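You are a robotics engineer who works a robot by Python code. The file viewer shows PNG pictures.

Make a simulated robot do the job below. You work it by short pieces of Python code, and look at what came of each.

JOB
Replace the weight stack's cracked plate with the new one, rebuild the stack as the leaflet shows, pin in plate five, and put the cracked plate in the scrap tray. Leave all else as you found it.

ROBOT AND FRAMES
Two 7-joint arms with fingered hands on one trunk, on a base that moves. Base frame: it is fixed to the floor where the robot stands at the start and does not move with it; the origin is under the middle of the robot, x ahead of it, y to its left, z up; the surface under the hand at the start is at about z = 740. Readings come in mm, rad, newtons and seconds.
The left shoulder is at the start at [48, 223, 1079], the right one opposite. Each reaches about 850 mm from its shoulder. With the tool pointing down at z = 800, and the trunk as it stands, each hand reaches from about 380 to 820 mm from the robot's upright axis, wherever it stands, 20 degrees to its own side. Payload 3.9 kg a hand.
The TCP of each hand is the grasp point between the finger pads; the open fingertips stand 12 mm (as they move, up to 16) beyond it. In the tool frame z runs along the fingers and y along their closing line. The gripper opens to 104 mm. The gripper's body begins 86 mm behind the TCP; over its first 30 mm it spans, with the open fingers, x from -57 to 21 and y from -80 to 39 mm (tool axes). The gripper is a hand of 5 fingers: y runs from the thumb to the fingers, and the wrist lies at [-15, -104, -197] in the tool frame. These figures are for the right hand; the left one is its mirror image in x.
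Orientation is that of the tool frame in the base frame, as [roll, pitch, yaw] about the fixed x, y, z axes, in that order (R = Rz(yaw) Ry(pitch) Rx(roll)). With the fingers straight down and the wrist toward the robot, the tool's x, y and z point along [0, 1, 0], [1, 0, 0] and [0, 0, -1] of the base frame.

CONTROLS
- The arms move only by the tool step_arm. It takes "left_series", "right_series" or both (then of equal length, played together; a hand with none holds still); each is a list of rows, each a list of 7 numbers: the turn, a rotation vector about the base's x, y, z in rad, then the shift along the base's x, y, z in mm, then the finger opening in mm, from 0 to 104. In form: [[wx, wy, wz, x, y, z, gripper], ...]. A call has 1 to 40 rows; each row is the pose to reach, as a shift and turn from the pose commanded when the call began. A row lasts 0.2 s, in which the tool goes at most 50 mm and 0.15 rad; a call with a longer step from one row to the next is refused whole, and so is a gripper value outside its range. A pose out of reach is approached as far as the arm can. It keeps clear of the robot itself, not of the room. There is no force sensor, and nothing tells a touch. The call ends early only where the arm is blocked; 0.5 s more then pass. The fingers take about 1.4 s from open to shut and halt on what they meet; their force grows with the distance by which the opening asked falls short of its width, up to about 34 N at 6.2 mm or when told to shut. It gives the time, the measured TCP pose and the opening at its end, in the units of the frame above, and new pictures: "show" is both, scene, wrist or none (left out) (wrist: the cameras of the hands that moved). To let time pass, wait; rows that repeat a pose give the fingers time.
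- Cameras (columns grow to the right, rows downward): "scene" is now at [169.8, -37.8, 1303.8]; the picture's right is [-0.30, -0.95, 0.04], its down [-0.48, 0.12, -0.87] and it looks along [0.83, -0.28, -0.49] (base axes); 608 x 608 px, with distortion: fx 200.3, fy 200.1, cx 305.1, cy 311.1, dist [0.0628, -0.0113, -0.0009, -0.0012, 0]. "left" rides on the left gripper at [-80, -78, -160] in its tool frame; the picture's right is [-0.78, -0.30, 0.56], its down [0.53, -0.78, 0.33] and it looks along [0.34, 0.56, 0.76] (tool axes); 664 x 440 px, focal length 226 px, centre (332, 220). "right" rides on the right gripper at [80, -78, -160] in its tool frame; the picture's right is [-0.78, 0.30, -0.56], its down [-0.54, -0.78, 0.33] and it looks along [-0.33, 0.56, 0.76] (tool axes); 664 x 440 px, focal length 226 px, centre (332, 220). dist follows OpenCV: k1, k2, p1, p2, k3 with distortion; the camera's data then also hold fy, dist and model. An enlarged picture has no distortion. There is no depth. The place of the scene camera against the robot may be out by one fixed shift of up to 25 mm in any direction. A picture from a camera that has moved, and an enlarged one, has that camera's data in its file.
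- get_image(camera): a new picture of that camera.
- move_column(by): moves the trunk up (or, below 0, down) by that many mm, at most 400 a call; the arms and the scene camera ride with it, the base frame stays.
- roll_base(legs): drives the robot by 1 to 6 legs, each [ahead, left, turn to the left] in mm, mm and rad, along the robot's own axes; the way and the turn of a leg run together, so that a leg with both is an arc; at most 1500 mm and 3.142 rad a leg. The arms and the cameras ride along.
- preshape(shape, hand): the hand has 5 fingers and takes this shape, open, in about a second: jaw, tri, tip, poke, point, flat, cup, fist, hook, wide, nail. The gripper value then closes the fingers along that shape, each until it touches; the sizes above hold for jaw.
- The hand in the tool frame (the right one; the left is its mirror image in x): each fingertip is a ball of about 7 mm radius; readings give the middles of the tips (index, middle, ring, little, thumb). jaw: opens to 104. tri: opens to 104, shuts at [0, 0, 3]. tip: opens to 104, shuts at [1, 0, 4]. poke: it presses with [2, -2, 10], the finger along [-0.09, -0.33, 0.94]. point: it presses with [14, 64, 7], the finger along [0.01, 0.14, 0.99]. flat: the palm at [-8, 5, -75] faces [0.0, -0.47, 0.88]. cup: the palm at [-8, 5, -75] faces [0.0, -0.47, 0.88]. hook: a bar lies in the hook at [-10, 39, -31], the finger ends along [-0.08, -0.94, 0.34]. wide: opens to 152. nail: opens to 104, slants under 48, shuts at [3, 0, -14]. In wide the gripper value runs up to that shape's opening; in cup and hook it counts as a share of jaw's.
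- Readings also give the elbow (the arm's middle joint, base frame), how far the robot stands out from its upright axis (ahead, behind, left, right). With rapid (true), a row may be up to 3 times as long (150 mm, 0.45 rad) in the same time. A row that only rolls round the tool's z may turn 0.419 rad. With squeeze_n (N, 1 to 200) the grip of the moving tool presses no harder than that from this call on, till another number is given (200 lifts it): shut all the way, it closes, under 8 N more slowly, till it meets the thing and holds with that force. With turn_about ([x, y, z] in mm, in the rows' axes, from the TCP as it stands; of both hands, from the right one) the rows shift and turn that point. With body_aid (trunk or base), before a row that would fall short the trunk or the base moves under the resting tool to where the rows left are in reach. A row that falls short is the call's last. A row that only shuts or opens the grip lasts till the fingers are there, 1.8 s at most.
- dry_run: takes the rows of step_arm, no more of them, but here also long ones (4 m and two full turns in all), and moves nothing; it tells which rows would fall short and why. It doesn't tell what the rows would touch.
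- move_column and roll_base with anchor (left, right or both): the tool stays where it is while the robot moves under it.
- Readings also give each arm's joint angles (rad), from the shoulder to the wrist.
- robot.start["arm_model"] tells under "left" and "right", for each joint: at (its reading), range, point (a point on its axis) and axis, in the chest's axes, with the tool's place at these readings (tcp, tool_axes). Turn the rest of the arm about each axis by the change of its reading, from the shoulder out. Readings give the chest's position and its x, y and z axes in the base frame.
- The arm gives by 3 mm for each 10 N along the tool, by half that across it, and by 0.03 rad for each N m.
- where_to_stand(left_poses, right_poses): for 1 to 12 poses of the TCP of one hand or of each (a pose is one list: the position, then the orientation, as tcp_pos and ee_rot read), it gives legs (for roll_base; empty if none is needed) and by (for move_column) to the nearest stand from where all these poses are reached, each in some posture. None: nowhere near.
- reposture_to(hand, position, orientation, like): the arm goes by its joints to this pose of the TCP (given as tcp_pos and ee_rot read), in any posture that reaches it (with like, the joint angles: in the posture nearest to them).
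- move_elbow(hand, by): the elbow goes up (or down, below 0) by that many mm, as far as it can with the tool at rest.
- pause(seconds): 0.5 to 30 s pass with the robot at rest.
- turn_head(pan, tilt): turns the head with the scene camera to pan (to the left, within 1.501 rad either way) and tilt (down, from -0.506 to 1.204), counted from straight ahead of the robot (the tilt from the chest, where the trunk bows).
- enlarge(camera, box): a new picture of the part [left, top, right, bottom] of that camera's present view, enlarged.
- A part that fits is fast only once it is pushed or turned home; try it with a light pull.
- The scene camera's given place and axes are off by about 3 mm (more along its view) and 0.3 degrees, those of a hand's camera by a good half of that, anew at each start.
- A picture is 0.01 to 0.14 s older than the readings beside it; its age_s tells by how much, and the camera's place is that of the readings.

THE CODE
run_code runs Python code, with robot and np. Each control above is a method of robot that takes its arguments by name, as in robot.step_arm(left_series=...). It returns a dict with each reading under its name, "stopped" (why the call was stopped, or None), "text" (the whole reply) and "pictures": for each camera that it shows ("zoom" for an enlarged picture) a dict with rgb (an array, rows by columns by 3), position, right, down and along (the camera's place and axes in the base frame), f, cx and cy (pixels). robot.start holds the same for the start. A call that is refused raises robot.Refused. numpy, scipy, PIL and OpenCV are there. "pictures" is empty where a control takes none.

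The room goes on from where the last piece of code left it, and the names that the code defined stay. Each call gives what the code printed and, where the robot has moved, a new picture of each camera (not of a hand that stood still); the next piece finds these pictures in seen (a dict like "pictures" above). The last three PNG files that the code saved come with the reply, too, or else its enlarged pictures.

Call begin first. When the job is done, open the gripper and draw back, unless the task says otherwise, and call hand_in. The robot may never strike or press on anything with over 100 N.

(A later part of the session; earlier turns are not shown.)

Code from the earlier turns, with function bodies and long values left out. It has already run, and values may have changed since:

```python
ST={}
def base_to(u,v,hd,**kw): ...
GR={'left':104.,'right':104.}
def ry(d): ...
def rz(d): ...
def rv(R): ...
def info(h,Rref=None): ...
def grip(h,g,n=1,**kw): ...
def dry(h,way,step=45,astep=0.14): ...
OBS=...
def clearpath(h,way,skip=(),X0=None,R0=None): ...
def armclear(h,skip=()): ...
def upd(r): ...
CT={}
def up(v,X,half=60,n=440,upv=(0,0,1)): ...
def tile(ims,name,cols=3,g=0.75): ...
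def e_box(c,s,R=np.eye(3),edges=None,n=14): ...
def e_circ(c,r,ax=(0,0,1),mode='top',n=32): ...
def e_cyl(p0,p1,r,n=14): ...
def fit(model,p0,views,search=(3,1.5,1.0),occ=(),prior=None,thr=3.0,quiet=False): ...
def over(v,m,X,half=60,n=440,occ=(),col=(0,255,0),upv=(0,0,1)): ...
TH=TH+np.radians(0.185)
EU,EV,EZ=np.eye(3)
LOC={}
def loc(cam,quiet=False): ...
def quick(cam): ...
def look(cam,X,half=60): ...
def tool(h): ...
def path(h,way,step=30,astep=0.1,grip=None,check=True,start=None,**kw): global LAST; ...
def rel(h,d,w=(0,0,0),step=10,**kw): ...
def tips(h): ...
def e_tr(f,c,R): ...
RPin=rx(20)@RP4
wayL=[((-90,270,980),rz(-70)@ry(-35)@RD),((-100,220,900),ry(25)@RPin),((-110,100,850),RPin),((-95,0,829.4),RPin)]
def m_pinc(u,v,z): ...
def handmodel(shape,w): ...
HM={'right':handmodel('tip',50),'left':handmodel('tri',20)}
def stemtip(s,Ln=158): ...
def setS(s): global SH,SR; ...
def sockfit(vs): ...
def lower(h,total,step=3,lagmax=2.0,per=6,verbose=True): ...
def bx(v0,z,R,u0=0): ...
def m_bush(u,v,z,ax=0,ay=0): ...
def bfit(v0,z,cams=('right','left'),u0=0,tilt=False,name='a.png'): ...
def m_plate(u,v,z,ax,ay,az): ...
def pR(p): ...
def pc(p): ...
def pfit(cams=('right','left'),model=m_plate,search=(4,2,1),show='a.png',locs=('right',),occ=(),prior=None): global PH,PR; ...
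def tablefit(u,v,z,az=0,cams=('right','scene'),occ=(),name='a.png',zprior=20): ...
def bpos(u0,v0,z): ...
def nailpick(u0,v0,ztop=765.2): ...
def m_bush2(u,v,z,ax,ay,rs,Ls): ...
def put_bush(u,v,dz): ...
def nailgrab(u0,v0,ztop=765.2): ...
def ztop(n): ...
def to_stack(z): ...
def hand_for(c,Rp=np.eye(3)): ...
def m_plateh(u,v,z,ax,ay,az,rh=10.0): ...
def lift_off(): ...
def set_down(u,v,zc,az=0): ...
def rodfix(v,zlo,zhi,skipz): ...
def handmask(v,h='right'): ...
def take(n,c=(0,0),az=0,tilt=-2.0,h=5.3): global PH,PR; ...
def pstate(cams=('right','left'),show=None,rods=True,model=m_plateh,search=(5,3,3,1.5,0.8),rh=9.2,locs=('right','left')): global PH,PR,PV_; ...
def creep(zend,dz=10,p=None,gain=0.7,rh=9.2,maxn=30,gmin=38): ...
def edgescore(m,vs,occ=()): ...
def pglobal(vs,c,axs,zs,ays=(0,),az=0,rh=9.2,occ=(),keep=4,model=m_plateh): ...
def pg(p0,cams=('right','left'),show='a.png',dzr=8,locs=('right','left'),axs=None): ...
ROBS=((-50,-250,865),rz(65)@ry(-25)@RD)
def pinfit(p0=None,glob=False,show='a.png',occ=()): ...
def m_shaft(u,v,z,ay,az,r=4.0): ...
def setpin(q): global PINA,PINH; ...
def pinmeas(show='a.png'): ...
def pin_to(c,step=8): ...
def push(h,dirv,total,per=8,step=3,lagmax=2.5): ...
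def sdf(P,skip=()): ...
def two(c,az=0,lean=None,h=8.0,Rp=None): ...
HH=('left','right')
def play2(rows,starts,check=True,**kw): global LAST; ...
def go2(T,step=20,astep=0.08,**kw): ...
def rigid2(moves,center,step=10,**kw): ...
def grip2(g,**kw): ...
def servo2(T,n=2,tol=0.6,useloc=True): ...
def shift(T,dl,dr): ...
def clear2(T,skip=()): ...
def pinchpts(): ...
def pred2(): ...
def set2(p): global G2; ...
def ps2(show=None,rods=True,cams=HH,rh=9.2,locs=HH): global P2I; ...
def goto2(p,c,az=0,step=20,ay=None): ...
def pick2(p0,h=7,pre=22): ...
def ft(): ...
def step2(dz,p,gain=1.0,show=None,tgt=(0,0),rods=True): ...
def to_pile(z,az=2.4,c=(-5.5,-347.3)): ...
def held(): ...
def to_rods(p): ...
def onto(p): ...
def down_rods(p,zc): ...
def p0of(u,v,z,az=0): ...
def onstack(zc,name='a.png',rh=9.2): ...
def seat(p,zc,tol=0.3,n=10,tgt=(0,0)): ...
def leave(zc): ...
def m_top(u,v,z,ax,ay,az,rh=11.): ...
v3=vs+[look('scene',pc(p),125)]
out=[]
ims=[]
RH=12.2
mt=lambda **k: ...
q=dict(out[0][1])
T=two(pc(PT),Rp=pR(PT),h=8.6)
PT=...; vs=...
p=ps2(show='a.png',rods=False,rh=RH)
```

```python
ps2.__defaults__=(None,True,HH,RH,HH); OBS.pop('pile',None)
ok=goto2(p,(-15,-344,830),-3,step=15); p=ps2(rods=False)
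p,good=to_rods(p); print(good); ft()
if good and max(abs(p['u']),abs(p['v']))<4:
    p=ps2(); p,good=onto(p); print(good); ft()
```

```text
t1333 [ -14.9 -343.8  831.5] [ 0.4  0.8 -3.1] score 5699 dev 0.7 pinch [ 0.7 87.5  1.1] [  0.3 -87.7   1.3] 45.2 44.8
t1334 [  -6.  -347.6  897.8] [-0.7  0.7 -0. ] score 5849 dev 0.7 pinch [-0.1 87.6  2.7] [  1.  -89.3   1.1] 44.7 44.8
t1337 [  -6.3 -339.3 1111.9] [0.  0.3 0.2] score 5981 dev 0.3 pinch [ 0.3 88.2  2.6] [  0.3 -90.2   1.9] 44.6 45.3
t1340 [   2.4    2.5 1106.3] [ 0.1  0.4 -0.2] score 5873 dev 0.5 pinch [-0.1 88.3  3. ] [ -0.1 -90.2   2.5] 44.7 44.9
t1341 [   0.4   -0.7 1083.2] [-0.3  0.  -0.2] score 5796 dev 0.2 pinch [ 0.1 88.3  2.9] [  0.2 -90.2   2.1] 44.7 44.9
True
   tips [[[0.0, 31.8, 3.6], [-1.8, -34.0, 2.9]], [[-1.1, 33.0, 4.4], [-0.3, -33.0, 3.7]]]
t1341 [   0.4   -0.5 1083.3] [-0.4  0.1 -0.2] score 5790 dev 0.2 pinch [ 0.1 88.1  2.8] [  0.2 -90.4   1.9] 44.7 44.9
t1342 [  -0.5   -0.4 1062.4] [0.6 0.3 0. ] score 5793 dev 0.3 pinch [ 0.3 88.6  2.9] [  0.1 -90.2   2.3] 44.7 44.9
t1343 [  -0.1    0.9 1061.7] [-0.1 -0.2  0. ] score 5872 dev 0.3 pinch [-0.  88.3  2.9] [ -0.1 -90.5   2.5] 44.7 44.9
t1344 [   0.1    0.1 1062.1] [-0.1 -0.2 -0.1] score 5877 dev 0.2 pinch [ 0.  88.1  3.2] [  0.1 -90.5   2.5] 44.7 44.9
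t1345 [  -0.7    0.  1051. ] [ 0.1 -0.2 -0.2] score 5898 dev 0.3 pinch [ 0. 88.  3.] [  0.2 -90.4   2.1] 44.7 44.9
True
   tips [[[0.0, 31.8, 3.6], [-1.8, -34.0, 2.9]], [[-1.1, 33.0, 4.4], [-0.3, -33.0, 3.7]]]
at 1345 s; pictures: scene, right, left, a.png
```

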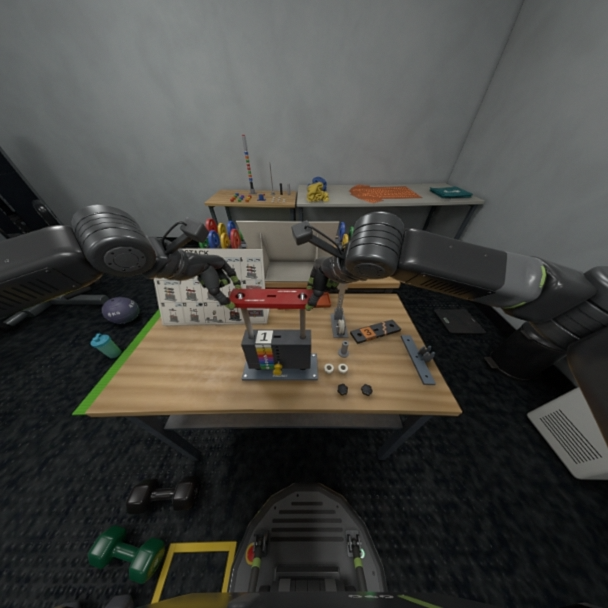

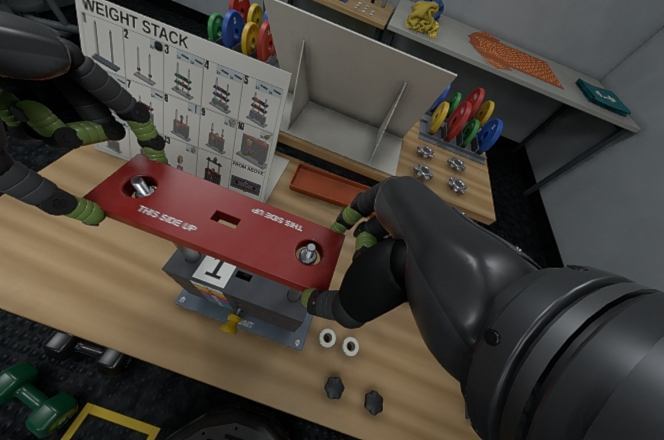

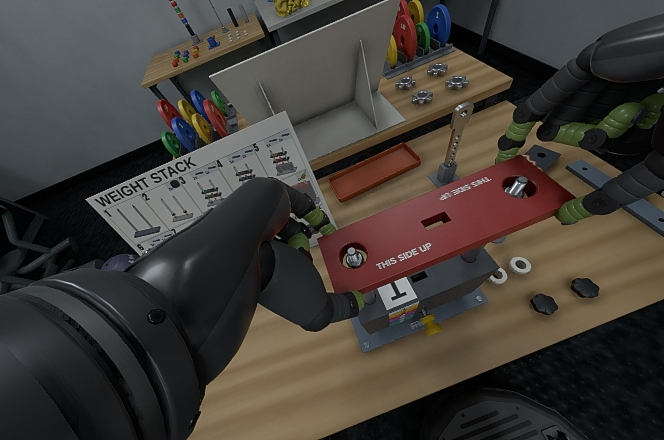

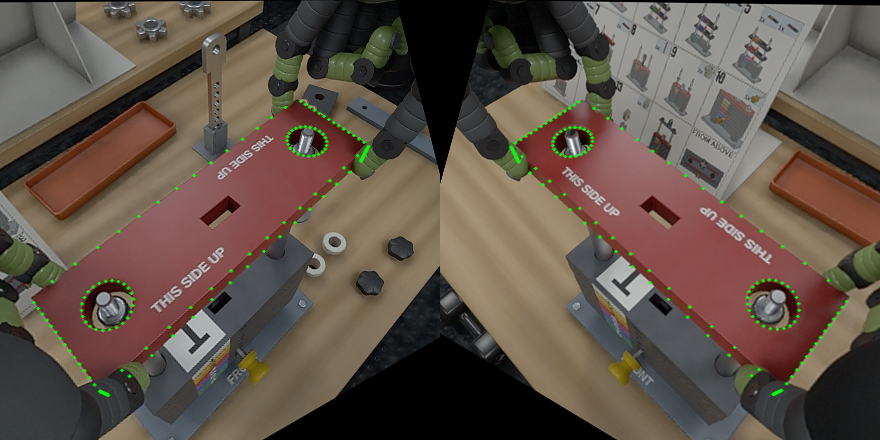

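```python
p,good=down_rods(p,913.1); print(good)
if good:
    p,good=seat(p,913.0,tgt=(0.05,0),tol=0.25); print(good)
    if good:
        print(grip2(76)); P=onstack(913.1,rh=RH)
```

```text
t1346 [   0.1    0.2 1026. ] [-0.5 -0.4 -0.2] score 5371 dev 0.2 pinch [-0. 88.  3.] [  0.1 -89.9   2.2] 44.7 44.8
t1347 [   0.3   -0.7 1000.7] [0.3 0.1 0.1] score 5131 dev 0.3 pinch [-0.3 88.1  3.4] [  0.3 -89.9   2.2] 44.4 44.8
t1348 [  0.6   0.6 975.5] [ 0.6 -0.2 -0.1] score 5126 dev 0.3 pinch [-0.3 87.8  3.3] [  0.6 -89.9   1.9] 44.5 44.8
t1350 [ -0.9  -0.4 950.9] [-0.2 -0.3  0.3] score 5095 dev 0.2 pinch [-0.3 87.9  3.2] [  0.6 -89.8   2.3] 44.2 44.8
t1351 [  0.4  -0.5 926. ] [-0.1 -0.1  0.1] score 5112 dev 0.2 pinch [-0.1 87.9  3.3] [  0.4 -89.9   2.4] 44.2 44.8
t1352 [  0.4  -0.1 916.8] [ 0.  -0.3  0.1] score 5003 dev 0.3 pinch [ 0.  87.8  2.9] [  0.4 -89.7   2.9] 44.2 44.8
True
t1352 [  0.2   0.4 913.2] [-0.2 -0.3 -0.2] score 4988 dev 0.4 pinch [-0.2 87.8  3.5] [  0.4 -89.8   2.3] 44.2 44.8
t1353 [ -0.1   0.2 913.3] [-0.1 -0.2 -0.1] score 5007 dev 0.2 pinch [-0.  87.8  3.2] [  0.3 -89.8   2.5] 44.2 44.8
True
(None, 76.7, 75.2)
on stack {'u': 0.03, 'v': 0.24, 'z': 912.92, 'ax': -0.2, 'ay': -0.16, 'az': -0.13}
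at 1355 s; pictures: scene, right, left, a.png
```

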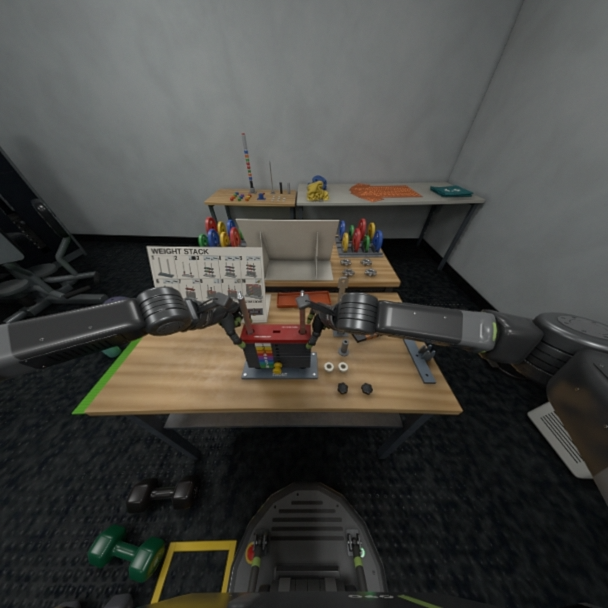

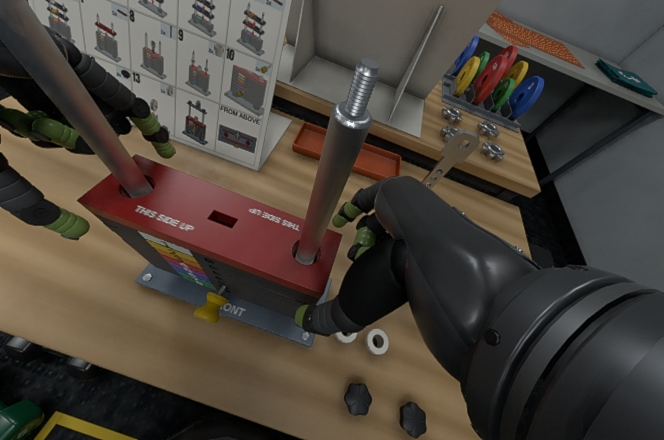

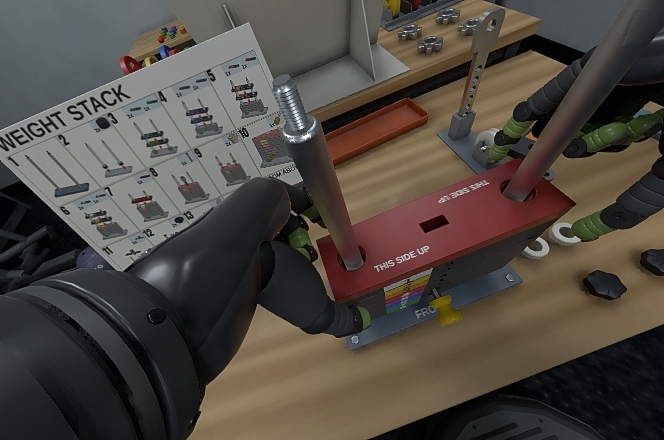

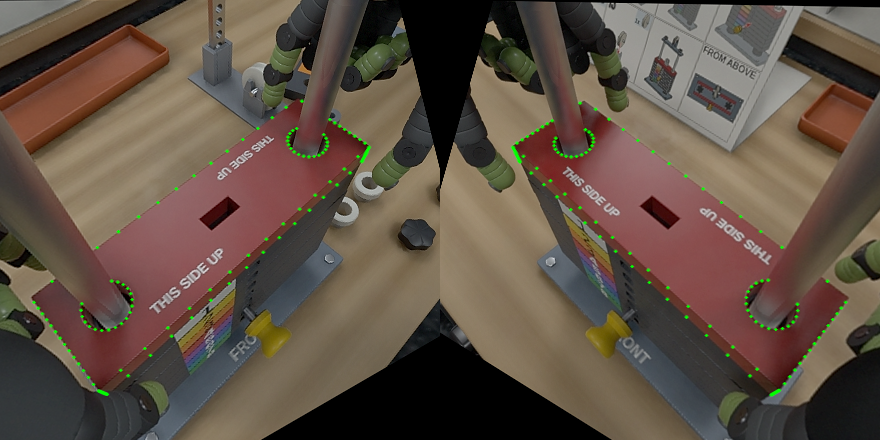

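```python
OBS['stack']=((-29,29),(-100,100),(740,921))
T0=two((0,0,913),0)
go2(shift(T0,np.array([0,0,25]),np.array([0,0,25])),step=12)
go2(shift(T0,np.array([0,25,50]),np.array([0,-25,50])),step=20)
T=shift(T0,np.array([-130,150,100]),np.array([-40,-120,100])); print(clear2(T)); go2(T,step=30)
for n in ['RPin','RP4','wayL','ROBS','RB']: print(n,globals().get(n))
v=look('scene',(230,230,880),200)
ims=[up(v,(230,230,880),200,1000)]
tile(ims,'a.png',1)
```

```text
{'left': (43, 'rodL', (0, 42, 4)), 'right': (45, 'stack', (0, 42, 4))}
RPin [[ 0.   0.   1. ]
 [-0.3 -0.9  0. ]
 [ 0.9 -0.3  0. ]]
RP4 [[ 0.  0.  1.]
 [ 0. -1.  0.]
 [ 1.  0.  0.]]
wayL [((-90, 270, 980), array([[ 0.9,  0.3,  0.2],
       [ 0.3, -0.8, -0.5],
       [ 0. ,  0.6, -0.8]])), ((-100, 220, 900), array([[ 0.4, -0.1,  0.9],
       [-0.3, -0.9,  0. ],
       [ 0.9, -0.3, -0.4]])), ((-110, 100, 850), array([[ 0. ,  0. ,  1. ],
       [-0.3, -0.9,  0. ],
       [ 0.9, -0.3,  0. ]])), ((-95, 0, 829.4), array([[ 0. ,  0. ,  1. ],
       [-0.3, -0.9,  0. ],
       [ 0.9, -0.3,  0. ]]))]
ROBS ((-50, -250, 865), array([[-0.9,  0.4,  0.2],
       [ 0.4,  0.8,  0.4],
       [ 0. ,  0.4, -0.9]]))
RB [[ 0.   1.   0. ]
 [ 0.8  0.   0.6]
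 [ 0.6  0.  -0.8]]
at 1360 s; pictures: scene, right, left, a.png
```

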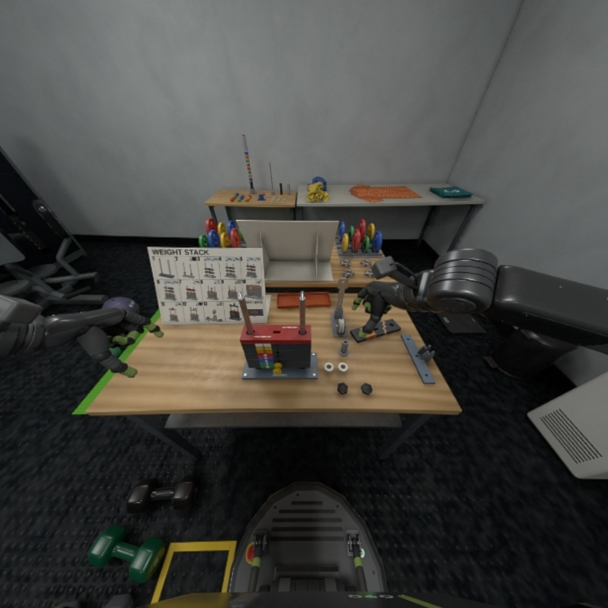

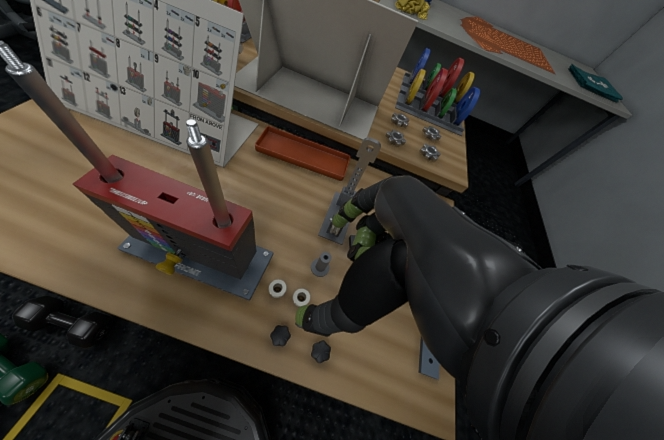

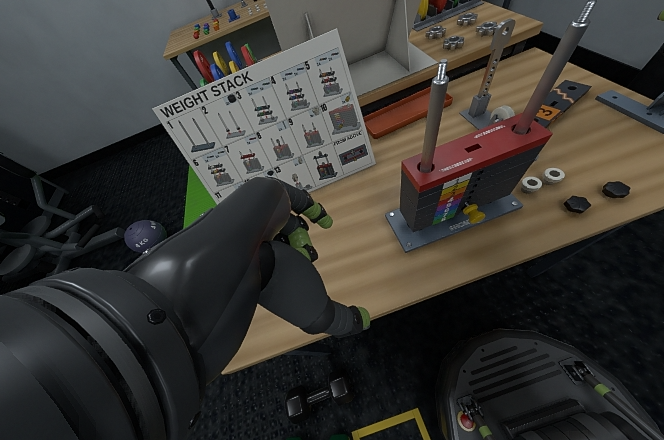

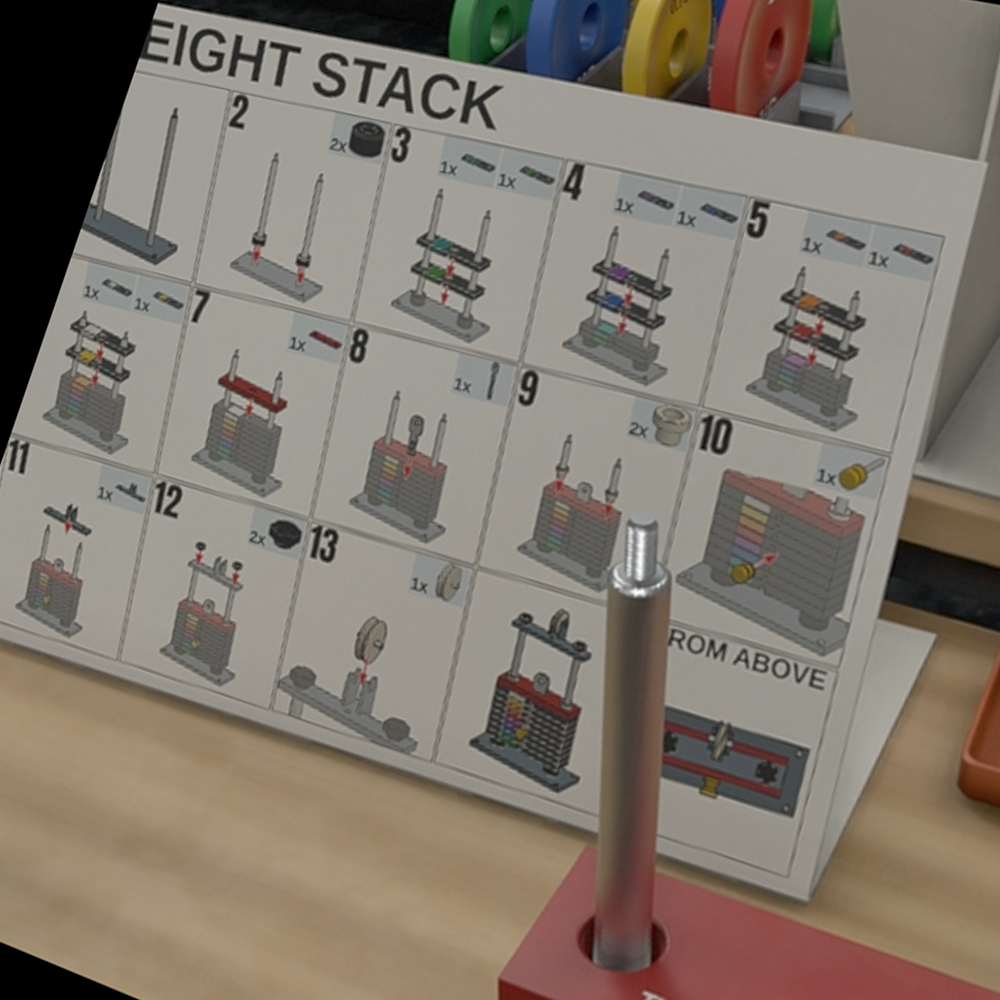

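```python
x,r=tool('right'); path('right',[((-60,-330,1000),r)],step=30)
base_to(-490,-20,TH)
upd(robot.preshape(shape='tri',hand='left')); GR['left']=104; print(grip('left',50)); HM['left']=handmodel('tri',50)
for h in HH: info(h)
wl=wayL[:3]+[((-100,0,813.5),RPin)]
print(clearpath('left',wl,skip=('pin',))); dry('left',wl)
wr=[(np.array(ROBS[0],float)+[0,-20,60],ROBS[1]),ROBS]
print(clearpath('right',wr)); dry('right',wr)
```

```text
base None [-486.4  -23.7    0. ] -0.383
49.3
left pos [-125.1  311.4 1015.8] rot [-22.   -0.    0.3] grip 49.3 elbow [-505.  526. 1164.] q [1.62, 1.75, -1.48, 2.26, 1.59, -0.92, 0.66] t 1366.4
right pos [ -54.2 -257.6 1001.5] rot [21.7 -0.1 -0.1] grip 75.2 elbow [-368. -560. 1152.] q [1.46, 1.35, -1.35, 2.2, 1.26, -0.98, 1.07] t 1366.4
(42, 'table', (9, 40, -33))
every row is in reach
left fingertips at the last pose, as now bent (base frame): [[439.0, -185.0, 793.0], [436.0, -189.0, 810.0], [394.0, -139.0, 838.0], [386.0, -140.0, 850.0], [460.0, -131.0, 824.0]]
(75, 'kL', (0, -42, 4))
every row is in reach
right fingertips at the last pose, as now bent (base frame): [[429.0, -380.0, 879.0], [387.0, -432.0, 906.0], [393.0, -447.0, 912.0], [398.0, -458.0, 917.0], [368.0, -436.0, 842.0]]
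at 1366 s; pictures: scene, right, left
```

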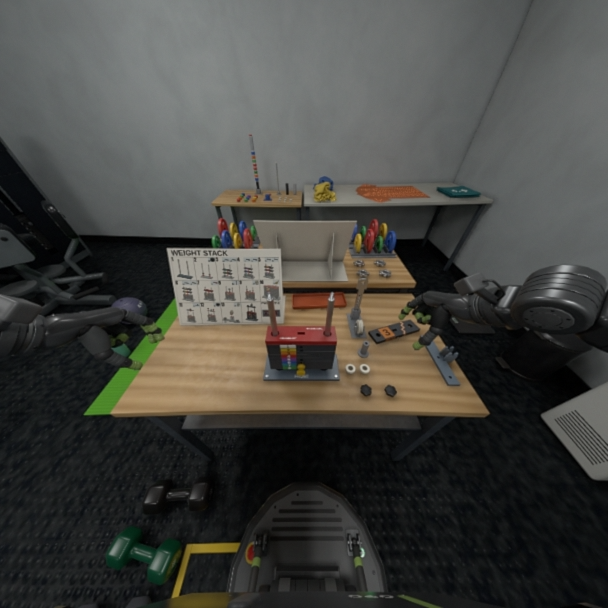

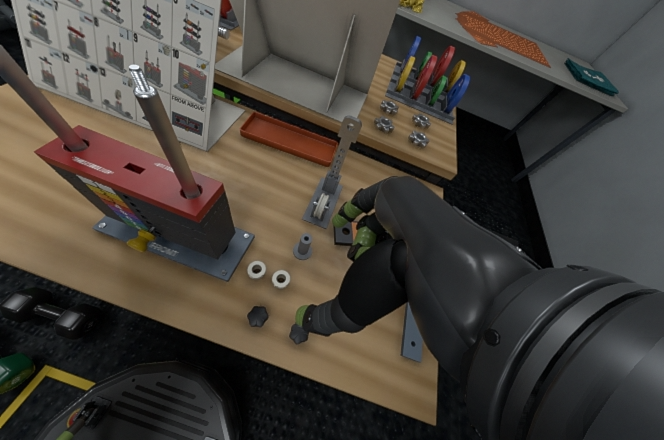

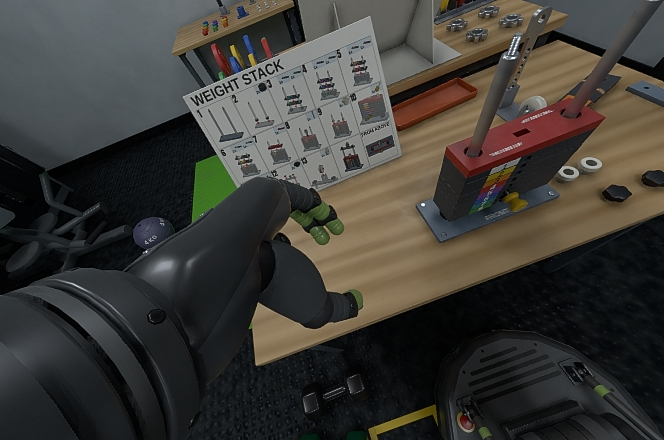

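```python
path('right',wr,step=25); path('left',wl,step=30); print(armclear('left'),armclear('right'))
loc('left');loc('right')
c=np.array([-39,0,813.3]); vs=[look(k,c+(-5,0,0),35) for k in('left','right','scene')]; occ=[((-28.5,29),(-100,100),(770,921))]
q=fit(m_pinc,dict(u=-39,v=0,z=813.3),vs,search=(3,2,1.2,0.8),occ=occ)
tile([over(v,m_pinc(**q),c+(-5,0,0),35,440,occ) for v in vs],'a.png')
```

```text
(146, 'table') (198, 'forkP')
loc left n 3 e 1.12 sd [0.7 0.6 0.6] tcp [-100.4   -1.5  812.6] vs reading [-1.5 -2.7  0.9]
loc right n 30 e 0.51 sd [0.5 0.4 0.4] tcp [ -50.5 -252.5  864.2] vs reading [-0.4  1.1  1.7]
{'u': -39.35, 'v': 1.36, 'z': 812.59} n 116 med 0.26 inl 0.77
at 1379 s; pictures: scene, right, left, a.png
```

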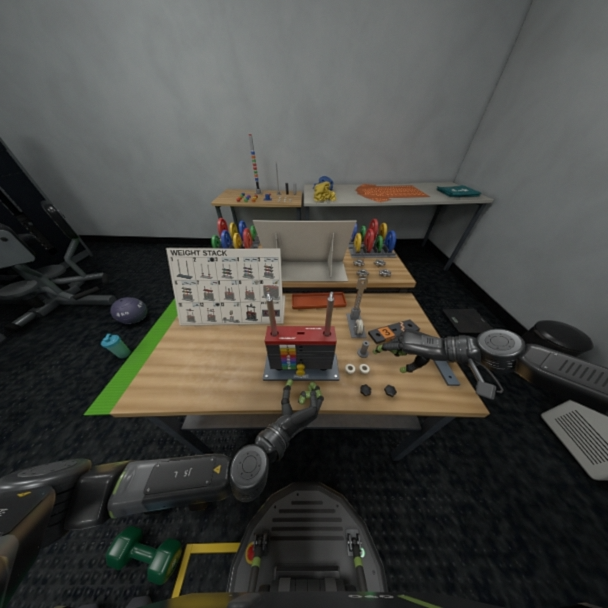

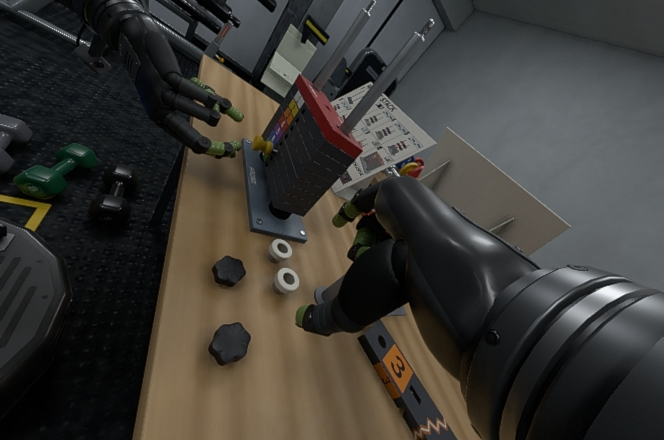

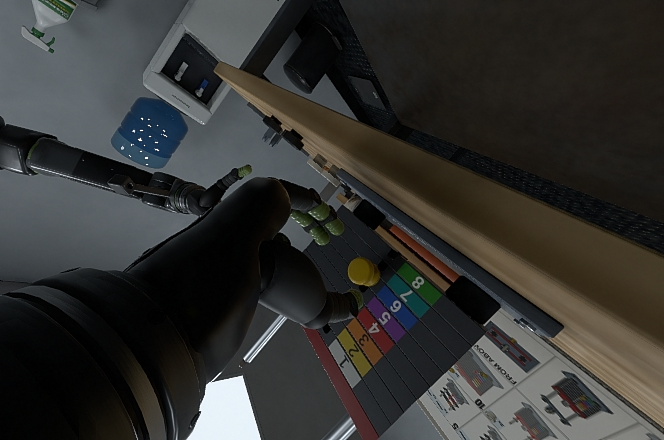

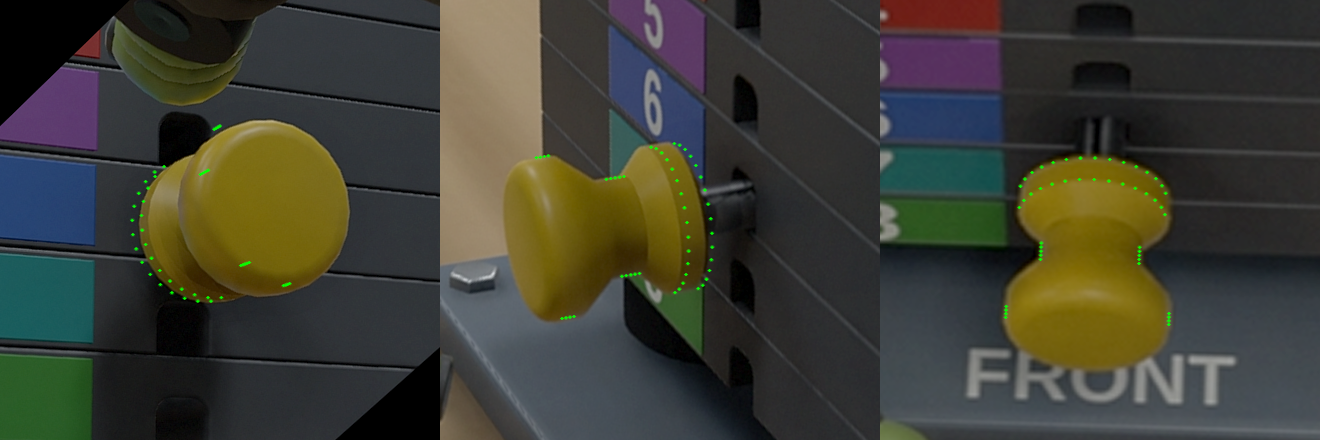

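```python
def m_front(u,v,z):
    "grooves and joints on the stack's front face"
    o=[]
    for n in range(2,9):
        zb=905.1-16*n
        for s in(-1,1): o.append(e_box((u-28.75,v+s*4.8,z+zb+4),(0.01,0.01,5),edges=lambda a,b,c:c==0,n=4))
    return o
q2=fit(m_pinc,dict(u=-39,v=0.5,z=812.8),vs[1:],search=(2,1.2,0.8),occ=occ)
q3=fit(m_pinc,dict(u=q2['u'],v=0,z=812.8),vs[:1],search=(2,1.2,0.8),occ=occ,prior=dict(u=.05))
```

```text
{'u': -39.41, 'v': 1.28, 'z': 812.75} n 85 med 0.23 inl 0.82
{'u': -39.41, 'v': 0.21, 'z': 812.34} n 44 med 0.09 inl 0.80
at 1379 s; pictures: none, as the robot has not moved
```

```python
x,r=tool('left'); Xp=np.array([-39.4-15.5,0.2,812.4]); d=Xp-x; w=np.degrees(rv(RPin@r.T)); print(d,w)
rel('left',[20,d[1],d[2]],w=w,step=10); rel('left',[d[0]-20,0,0],step=6)
LOC.pop('left',None)
v=look('left',(-44,0,813),35); q3=fit(m_pinc,dict(u=-39.4,v=0.5,z=812.6),[v],search=(3,2,1.2,0.8),occ=occ,prior=dict(u=.05))
q_=quick('left'); Rt=q_['R']@CT['left'][1].T; Xt=q_['C']-Rt@CT['left'][0]; print('tcp by camera',Xt,'rel',pc(q3)-Xt, np.degrees(rv(Rt@RPin.T)))
loc('right',True); v2=look('right',(-50,0,813),45)
tile([over(v,m_pinc(**q3),(-44,0,813),35,440,occ),up(v2,(-50,0,813),45,440)],'a.png',2)
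```

```text
[45.5  1.7 -0.2] [ 0.1 -0.   0. ]
{'u': -39.4, 'v': 1.0, 'z': 813.77} n 23 med 0.28 inl 0.70
tcp by camera [-54.8   1.4 810.7] rel [15.4 -0.4  3. ] [-0.2  0.1 -0.1]
at 1381 s; pictures: scene, left, a.png
```

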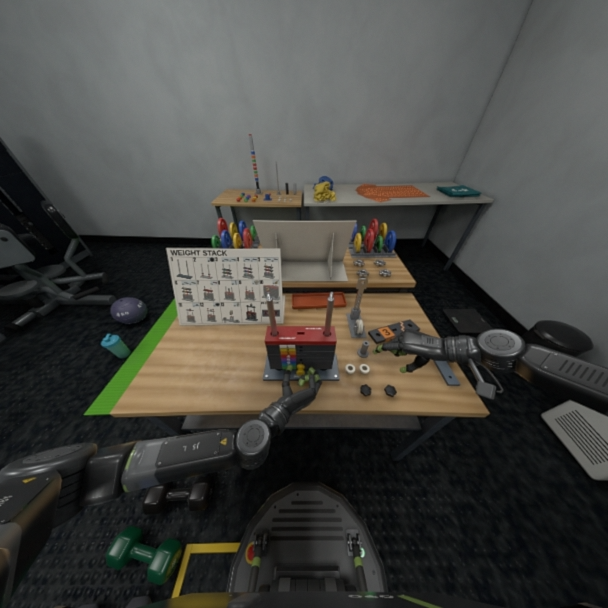

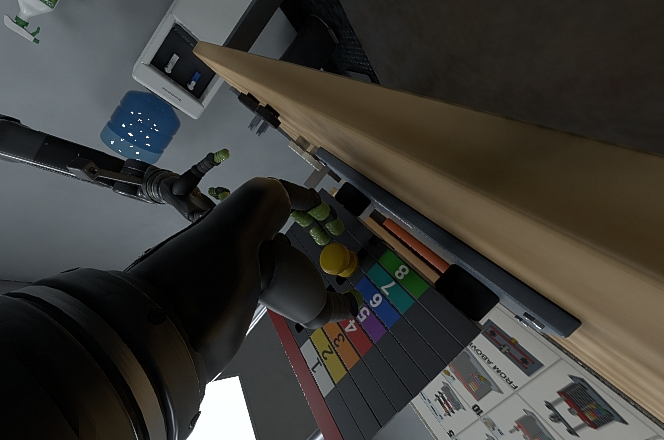

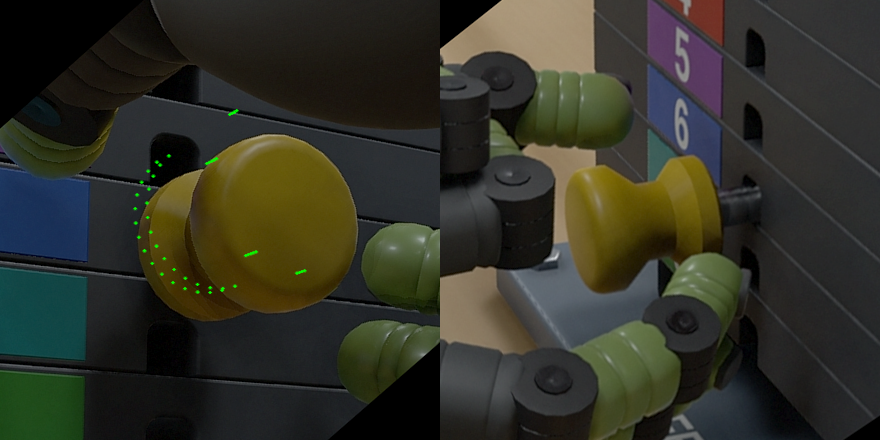

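```python
def m_pk(u,v,z,ay=0,az=0):
    R=rz(az)@ry(ay); c=(u,v,z)
    return [e_tr(f,c,R) for f in (e_circ((0,0,0),11.8,(-1,0,0),'near'),e_circ((-23,0,0),12.7,(-1,0,0)))]
best=[]
for z0 in (808,810,812):
    q=fit(m_pk,dict(u=-39.4,v=1,z=z0),[v],search=(2,1.2,0.8),prior=dict(u=.05),quiet=True); best.append((float(edgescore(m_pk(**q),[v],[])),q))
s,q3=max(best,key=lambda b:b[0]); print(best,'rel',pc(q3)-Xt)
tile([over(v,m_pk(**q3),(-44,0,813),35,440)],'a.png',1)
```

```text
[(667.9599609375, {'u': -39.40648864245804, 'v': 0.35944979166049523, 'z': 809.2379985851746}), (666.4063110351562, {'u': -39.406137354226914, 'v': 0.3648915687585147, 'z': 809.2313500267054}), (394.2514343261719, {'u': -39.401240855913876, 'v': -0.28840390222800155, 'z': 811.5001155563964})] rel [15.4 -1.  -1.5]
at 1381 s; pictures: a.png
```

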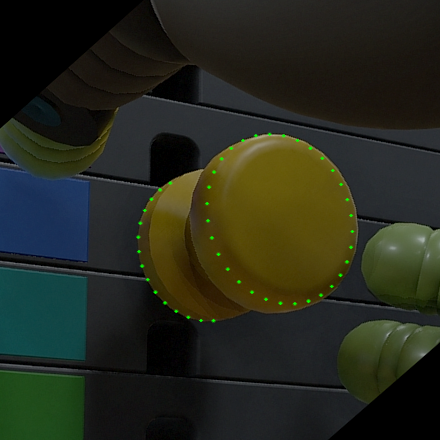

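```python
rel('left',(0,-0.8,-1.5),step=2)
print(grip('left',0,squeeze_n=14), np.array(ST['left_fingertips'])[[0,1,4]])
x,r=tool('left'); print(x)
PINH=r.T@np.array([15.5,0,0]); PINA=r.T@EU
ok=push('left',(-1,0,0),24,per=12,step=4)
loc('right',True); x,r=tool('left'); c=x+r@PINH
vs=[look(k,c+(10,0,0),45) for k in('left','right','scene')]
tile([up(v,c+(10,0,0),45,440) for v in vs],'a.png',3)
```

```text
12.8 [[ -9.7   9.6   4.2]
 [  8.8  13.3   4. ]
 [  0.1 -15.1   2.4]]
[-54.3   0.5 810.4]
  12 lag 0.5 [-65.9   0.4 811.3] 12.0
  24 lag 0.5 [-77.8   0.1 811.2] 11.9
at 1386 s; pictures: scene, left, a.png
```

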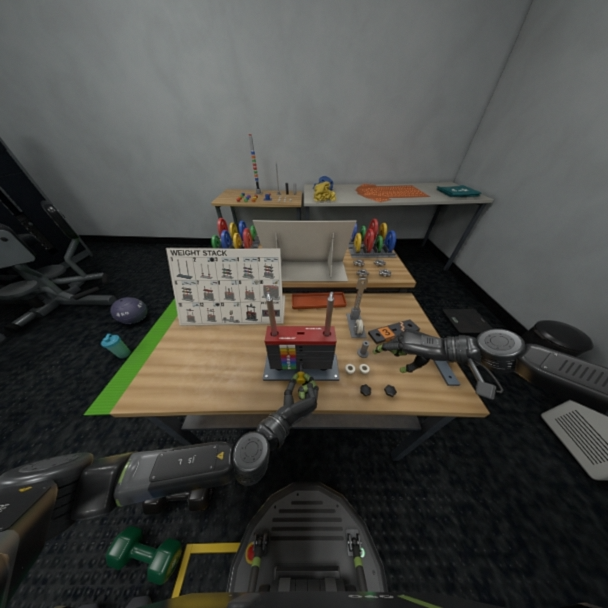

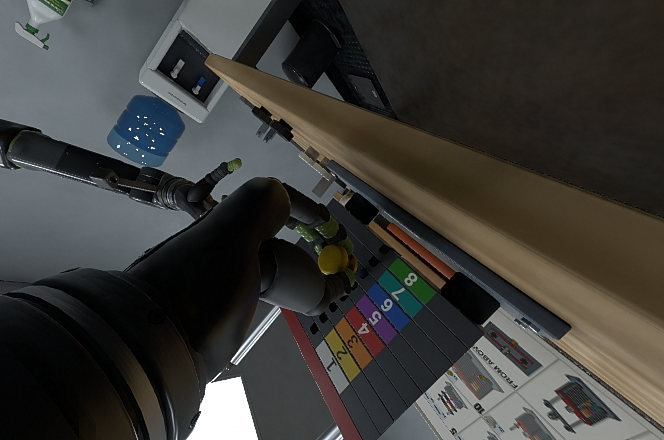

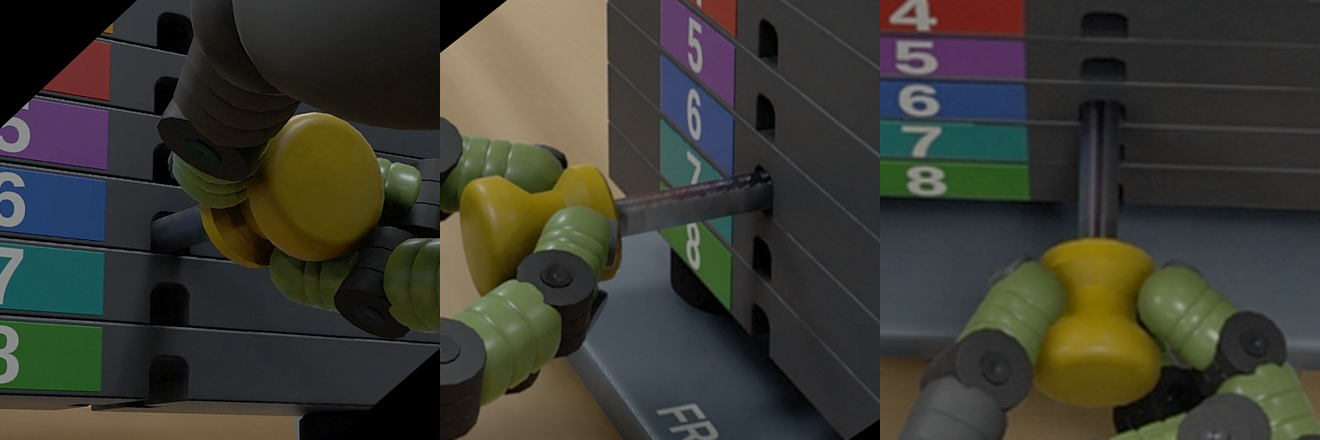

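```python
ok=push('left',(-1,0,0),34,per=17,step=5)
def pinmeas2(show='a.png'):
    LOC.pop('left',None); loc('right',True); x,r=tool('left'); c=x+r@PINH; a=r@PINA
    vs=[look(k,c+(30,0,0),45) for k in('right','scene')]; occ=[((-28.5,29),(-100,100),(770,921))]
    q0=dict(u=c[0],v=c[1],z=c[2],ay=np.degrees(-np.arcsin(a[2])),az=np.degrees(np.arctan2(a[1],a[0])))
    best=[]
    for day,daz in ((0,0),(5,0),(-5,0),(0,6),(0,-6),(5,6),(5,-6),(-5,6),(-5,-6)):
        q=fit(m_shaft,dict(q0,ay=q0['ay']+day,az=q0['az']+daz),vs,search=(3,2,1.2,0.8),occ=occ,prior=dict(u=1.0),quiet=True); best.append((float(edgescore(m_shaft(**q),vs,occ)),q))
    s,q=max(best,key=lambda b:b[0]); setpin(q)
    tip=pc(q)+58.5*(r@PINA); print({k:round(v,1) for k,v in q.items()},round(s),'tip',tip,'tcp',x,ST['left_grip_width'])
    if show: tile([over(v,m_shaft(**q),c+(35,0,0),45,440,occ) for v in vs]+[up(look('left',c+(35,0,0),45),c+(35,0,0),45,440)],show)
    return q,tip
q,tip=pinmeas2()
```

```text
17 lag -0.3 [-95.1  -1.4 811.1] 11.8
  34 lag -1.3 [-113.1   -0.2  811. ] 11.8
{'u': -99.8, 'v': 1.5, 'z': 811.8, 'ay': 0.0, 'az': 4.6} 3059 tip [-41.5   6.2 811.7] tcp [-113.1   -0.2  811. ] 11.8
at 1388 s; pictures: scene, left, a.png
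```

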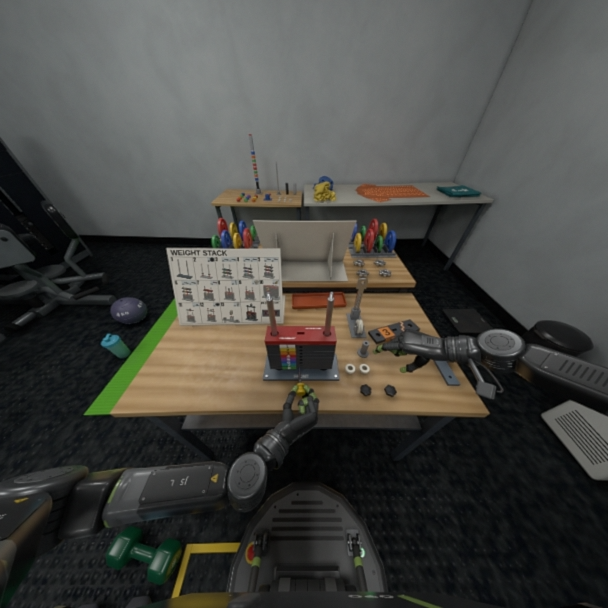

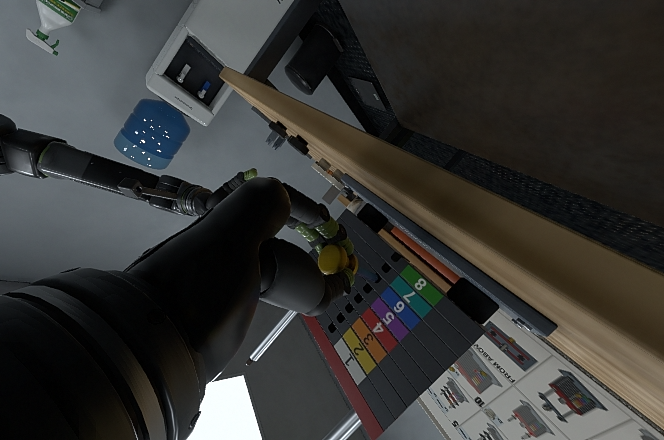

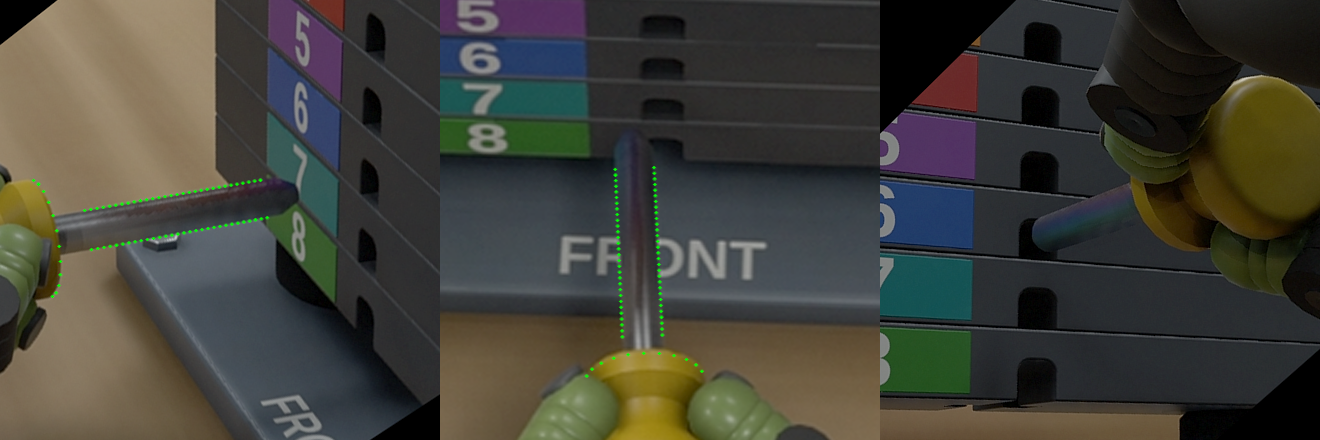

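```python
pin_to((-28.75-58.5-6,0.5,829.3)); q,tip=pinmeas2()
if max(abs(tip[1]-0.5),abs(tip[2]-829.3))>0.8 or max(abs(q['ay']),abs(q['az']))>1.5:
    pin_to((-28.75-58.5-4,0.5,829.3)); q,tip=pinmeas2()
```

```text
clear (32, 'pin', (0, -32, 4))
{'u': -92.6, 'v': 0.7, 'z': 830.2, 'ay': 0.1, 'az': -0.1} 3100 tip [-34.1   0.7 830.1] tcp [-106.     0.4  828.6] 11.8
at 1389 s; pictures: scene, left, a.png
```

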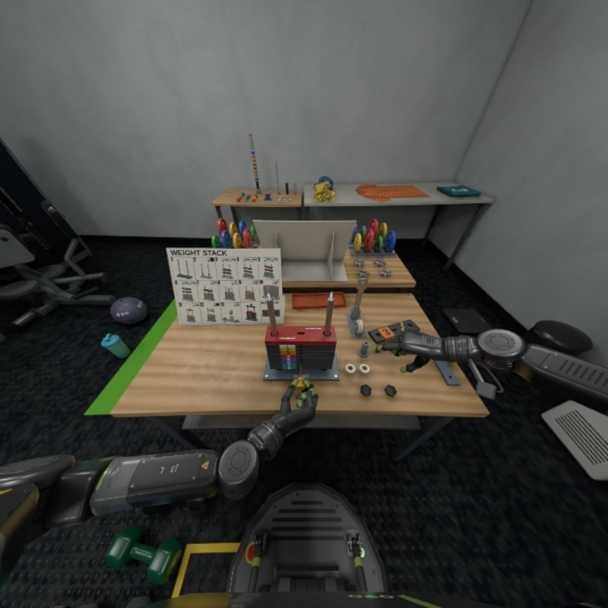

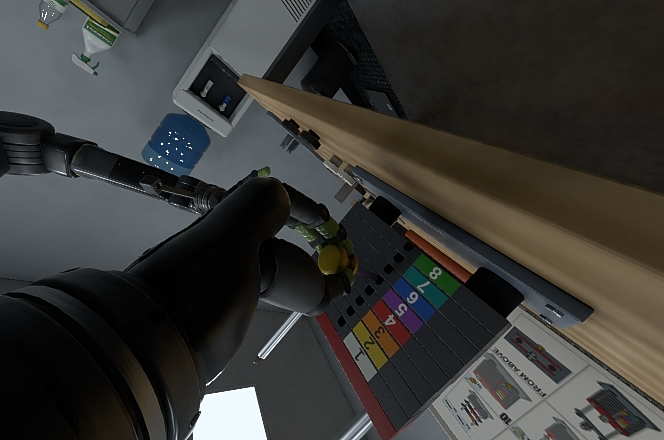

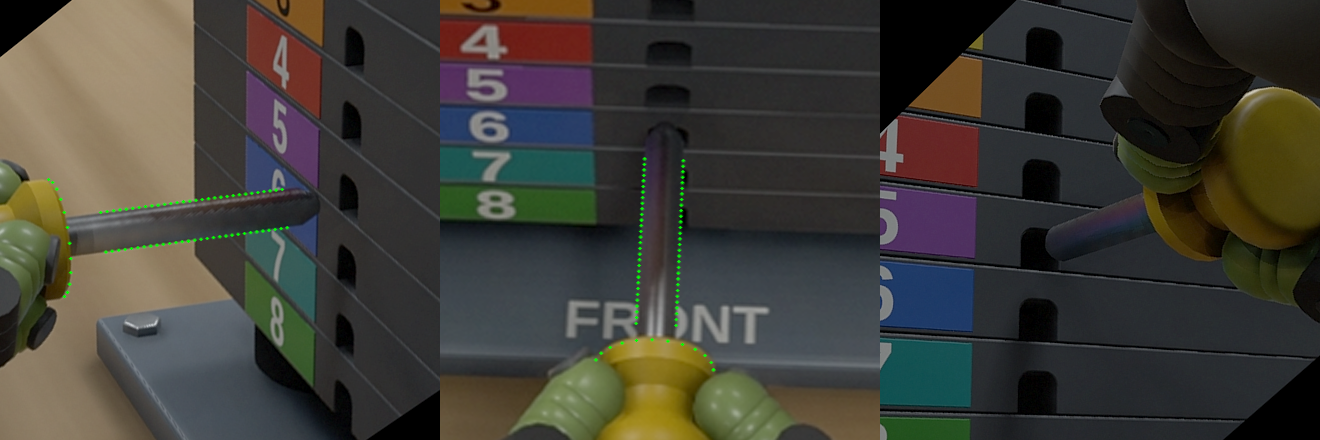

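```python
rel('left',(0,-0.2,-0.5),step=1)
ok=push('left',(1,0,0),27,per=9,step=3)
def pinpos(u0,z0=829.2,show='a.png'):
    loc('right',True); c=np.array([u0,0.5,z0]); vs=[look(k,c+(8,0,0),45) for k in('right','scene')]; occ=[((-28.5,29),(-100,100),(770,921))]
    def m(u,v,z,ay,az):
        R=rz(az)@ry(ay); c=np.array([u,v,z]); a=R[:,0]; Lh=max(4,-30-u0)
        return [e_cyl(c+a*min(3,Lh-1),c+a*Lh,4,12),e_circ(c,11.8,a,'near',24)]
    q=fit(m,dict(u=u0,v=0.5,z=z0,ay=0,az=0),vs,search=(3,2,1.2,0.8),occ=occ,prior=dict(ay=5,az=5))
    tile([over(v,m(**q),c+(8,0,0),45,440,occ) for v in vs]+[up(look('left',c+(8,0,0),45),c+(8,0,0),45,440)],show); return q
q=pinpos(-65.6)
```

```text
9 lag 0.5 [-97.6   0.9 829.1] 11.3
  18 lag 0.7 [-88.7   0.3 828.2] 11.3
  27 lag 0.7 [-79.7  -0.1 829.3] 11.3
{'u': -65.91, 'v': 0.92, 'z': 830.55, 'ay': -0.01, 'az': -1.4} n 64 med 0.15 inl 0.84
at 1392 s; pictures: scene, left, a.png
```

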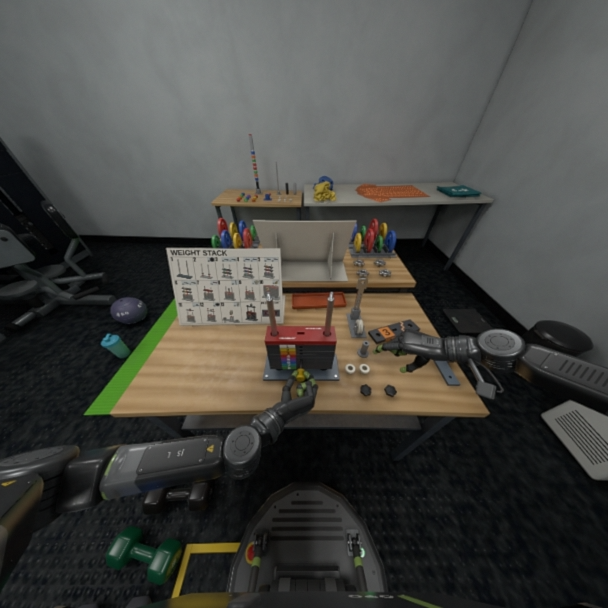

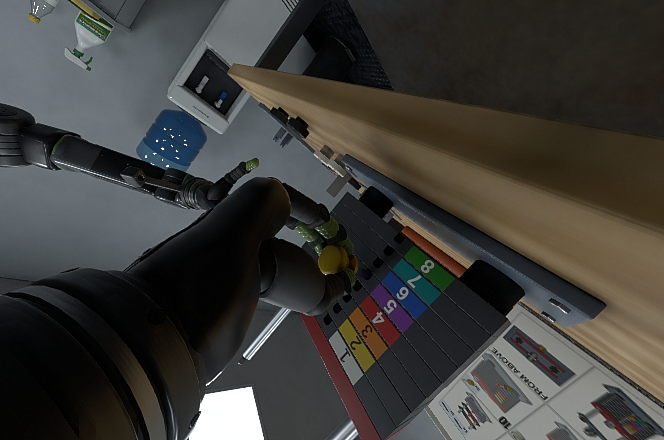

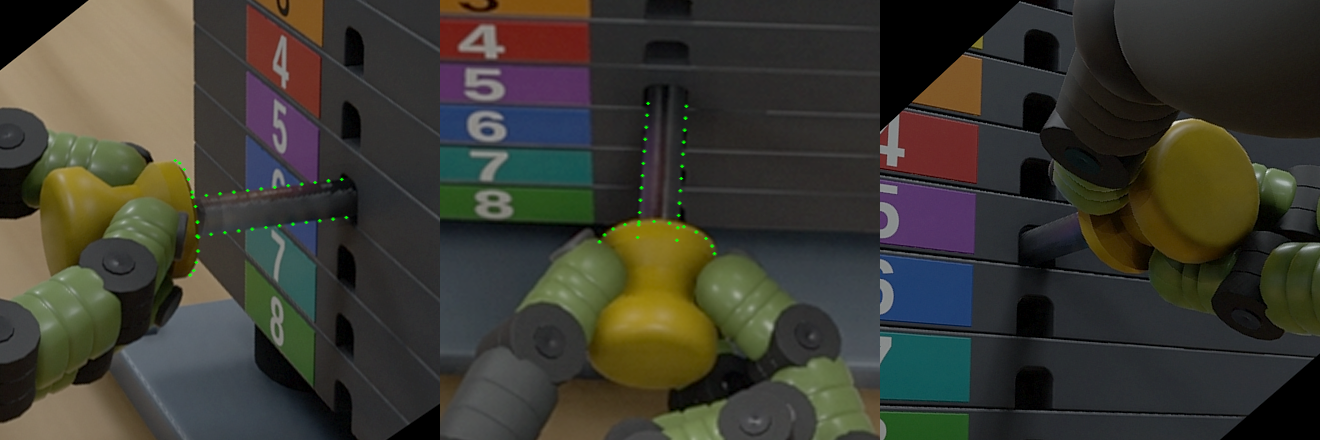

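```python
rel('left',(1.2,0,-2),step=1.5)
grip('left',24); q=pinpos(-65,828); 
grip('left',48); upd(robot.pause(seconds=3)); q=pinpos(q['u'],q['z'])
```

```text
{'u': -64.42, 'v': -1.04, 'z': 826.93, 'ay': -3.19, 'az': 1.35} n 58 med 0.10 inl 0.97
{'u': -64.34, 'v': -1.08, 'z': 826.89, 'ay': -3.49, 'az': 1.33} n 54 med 0.10 inl 0.98
at 1399 s; pictures: scene, left, a.png
```

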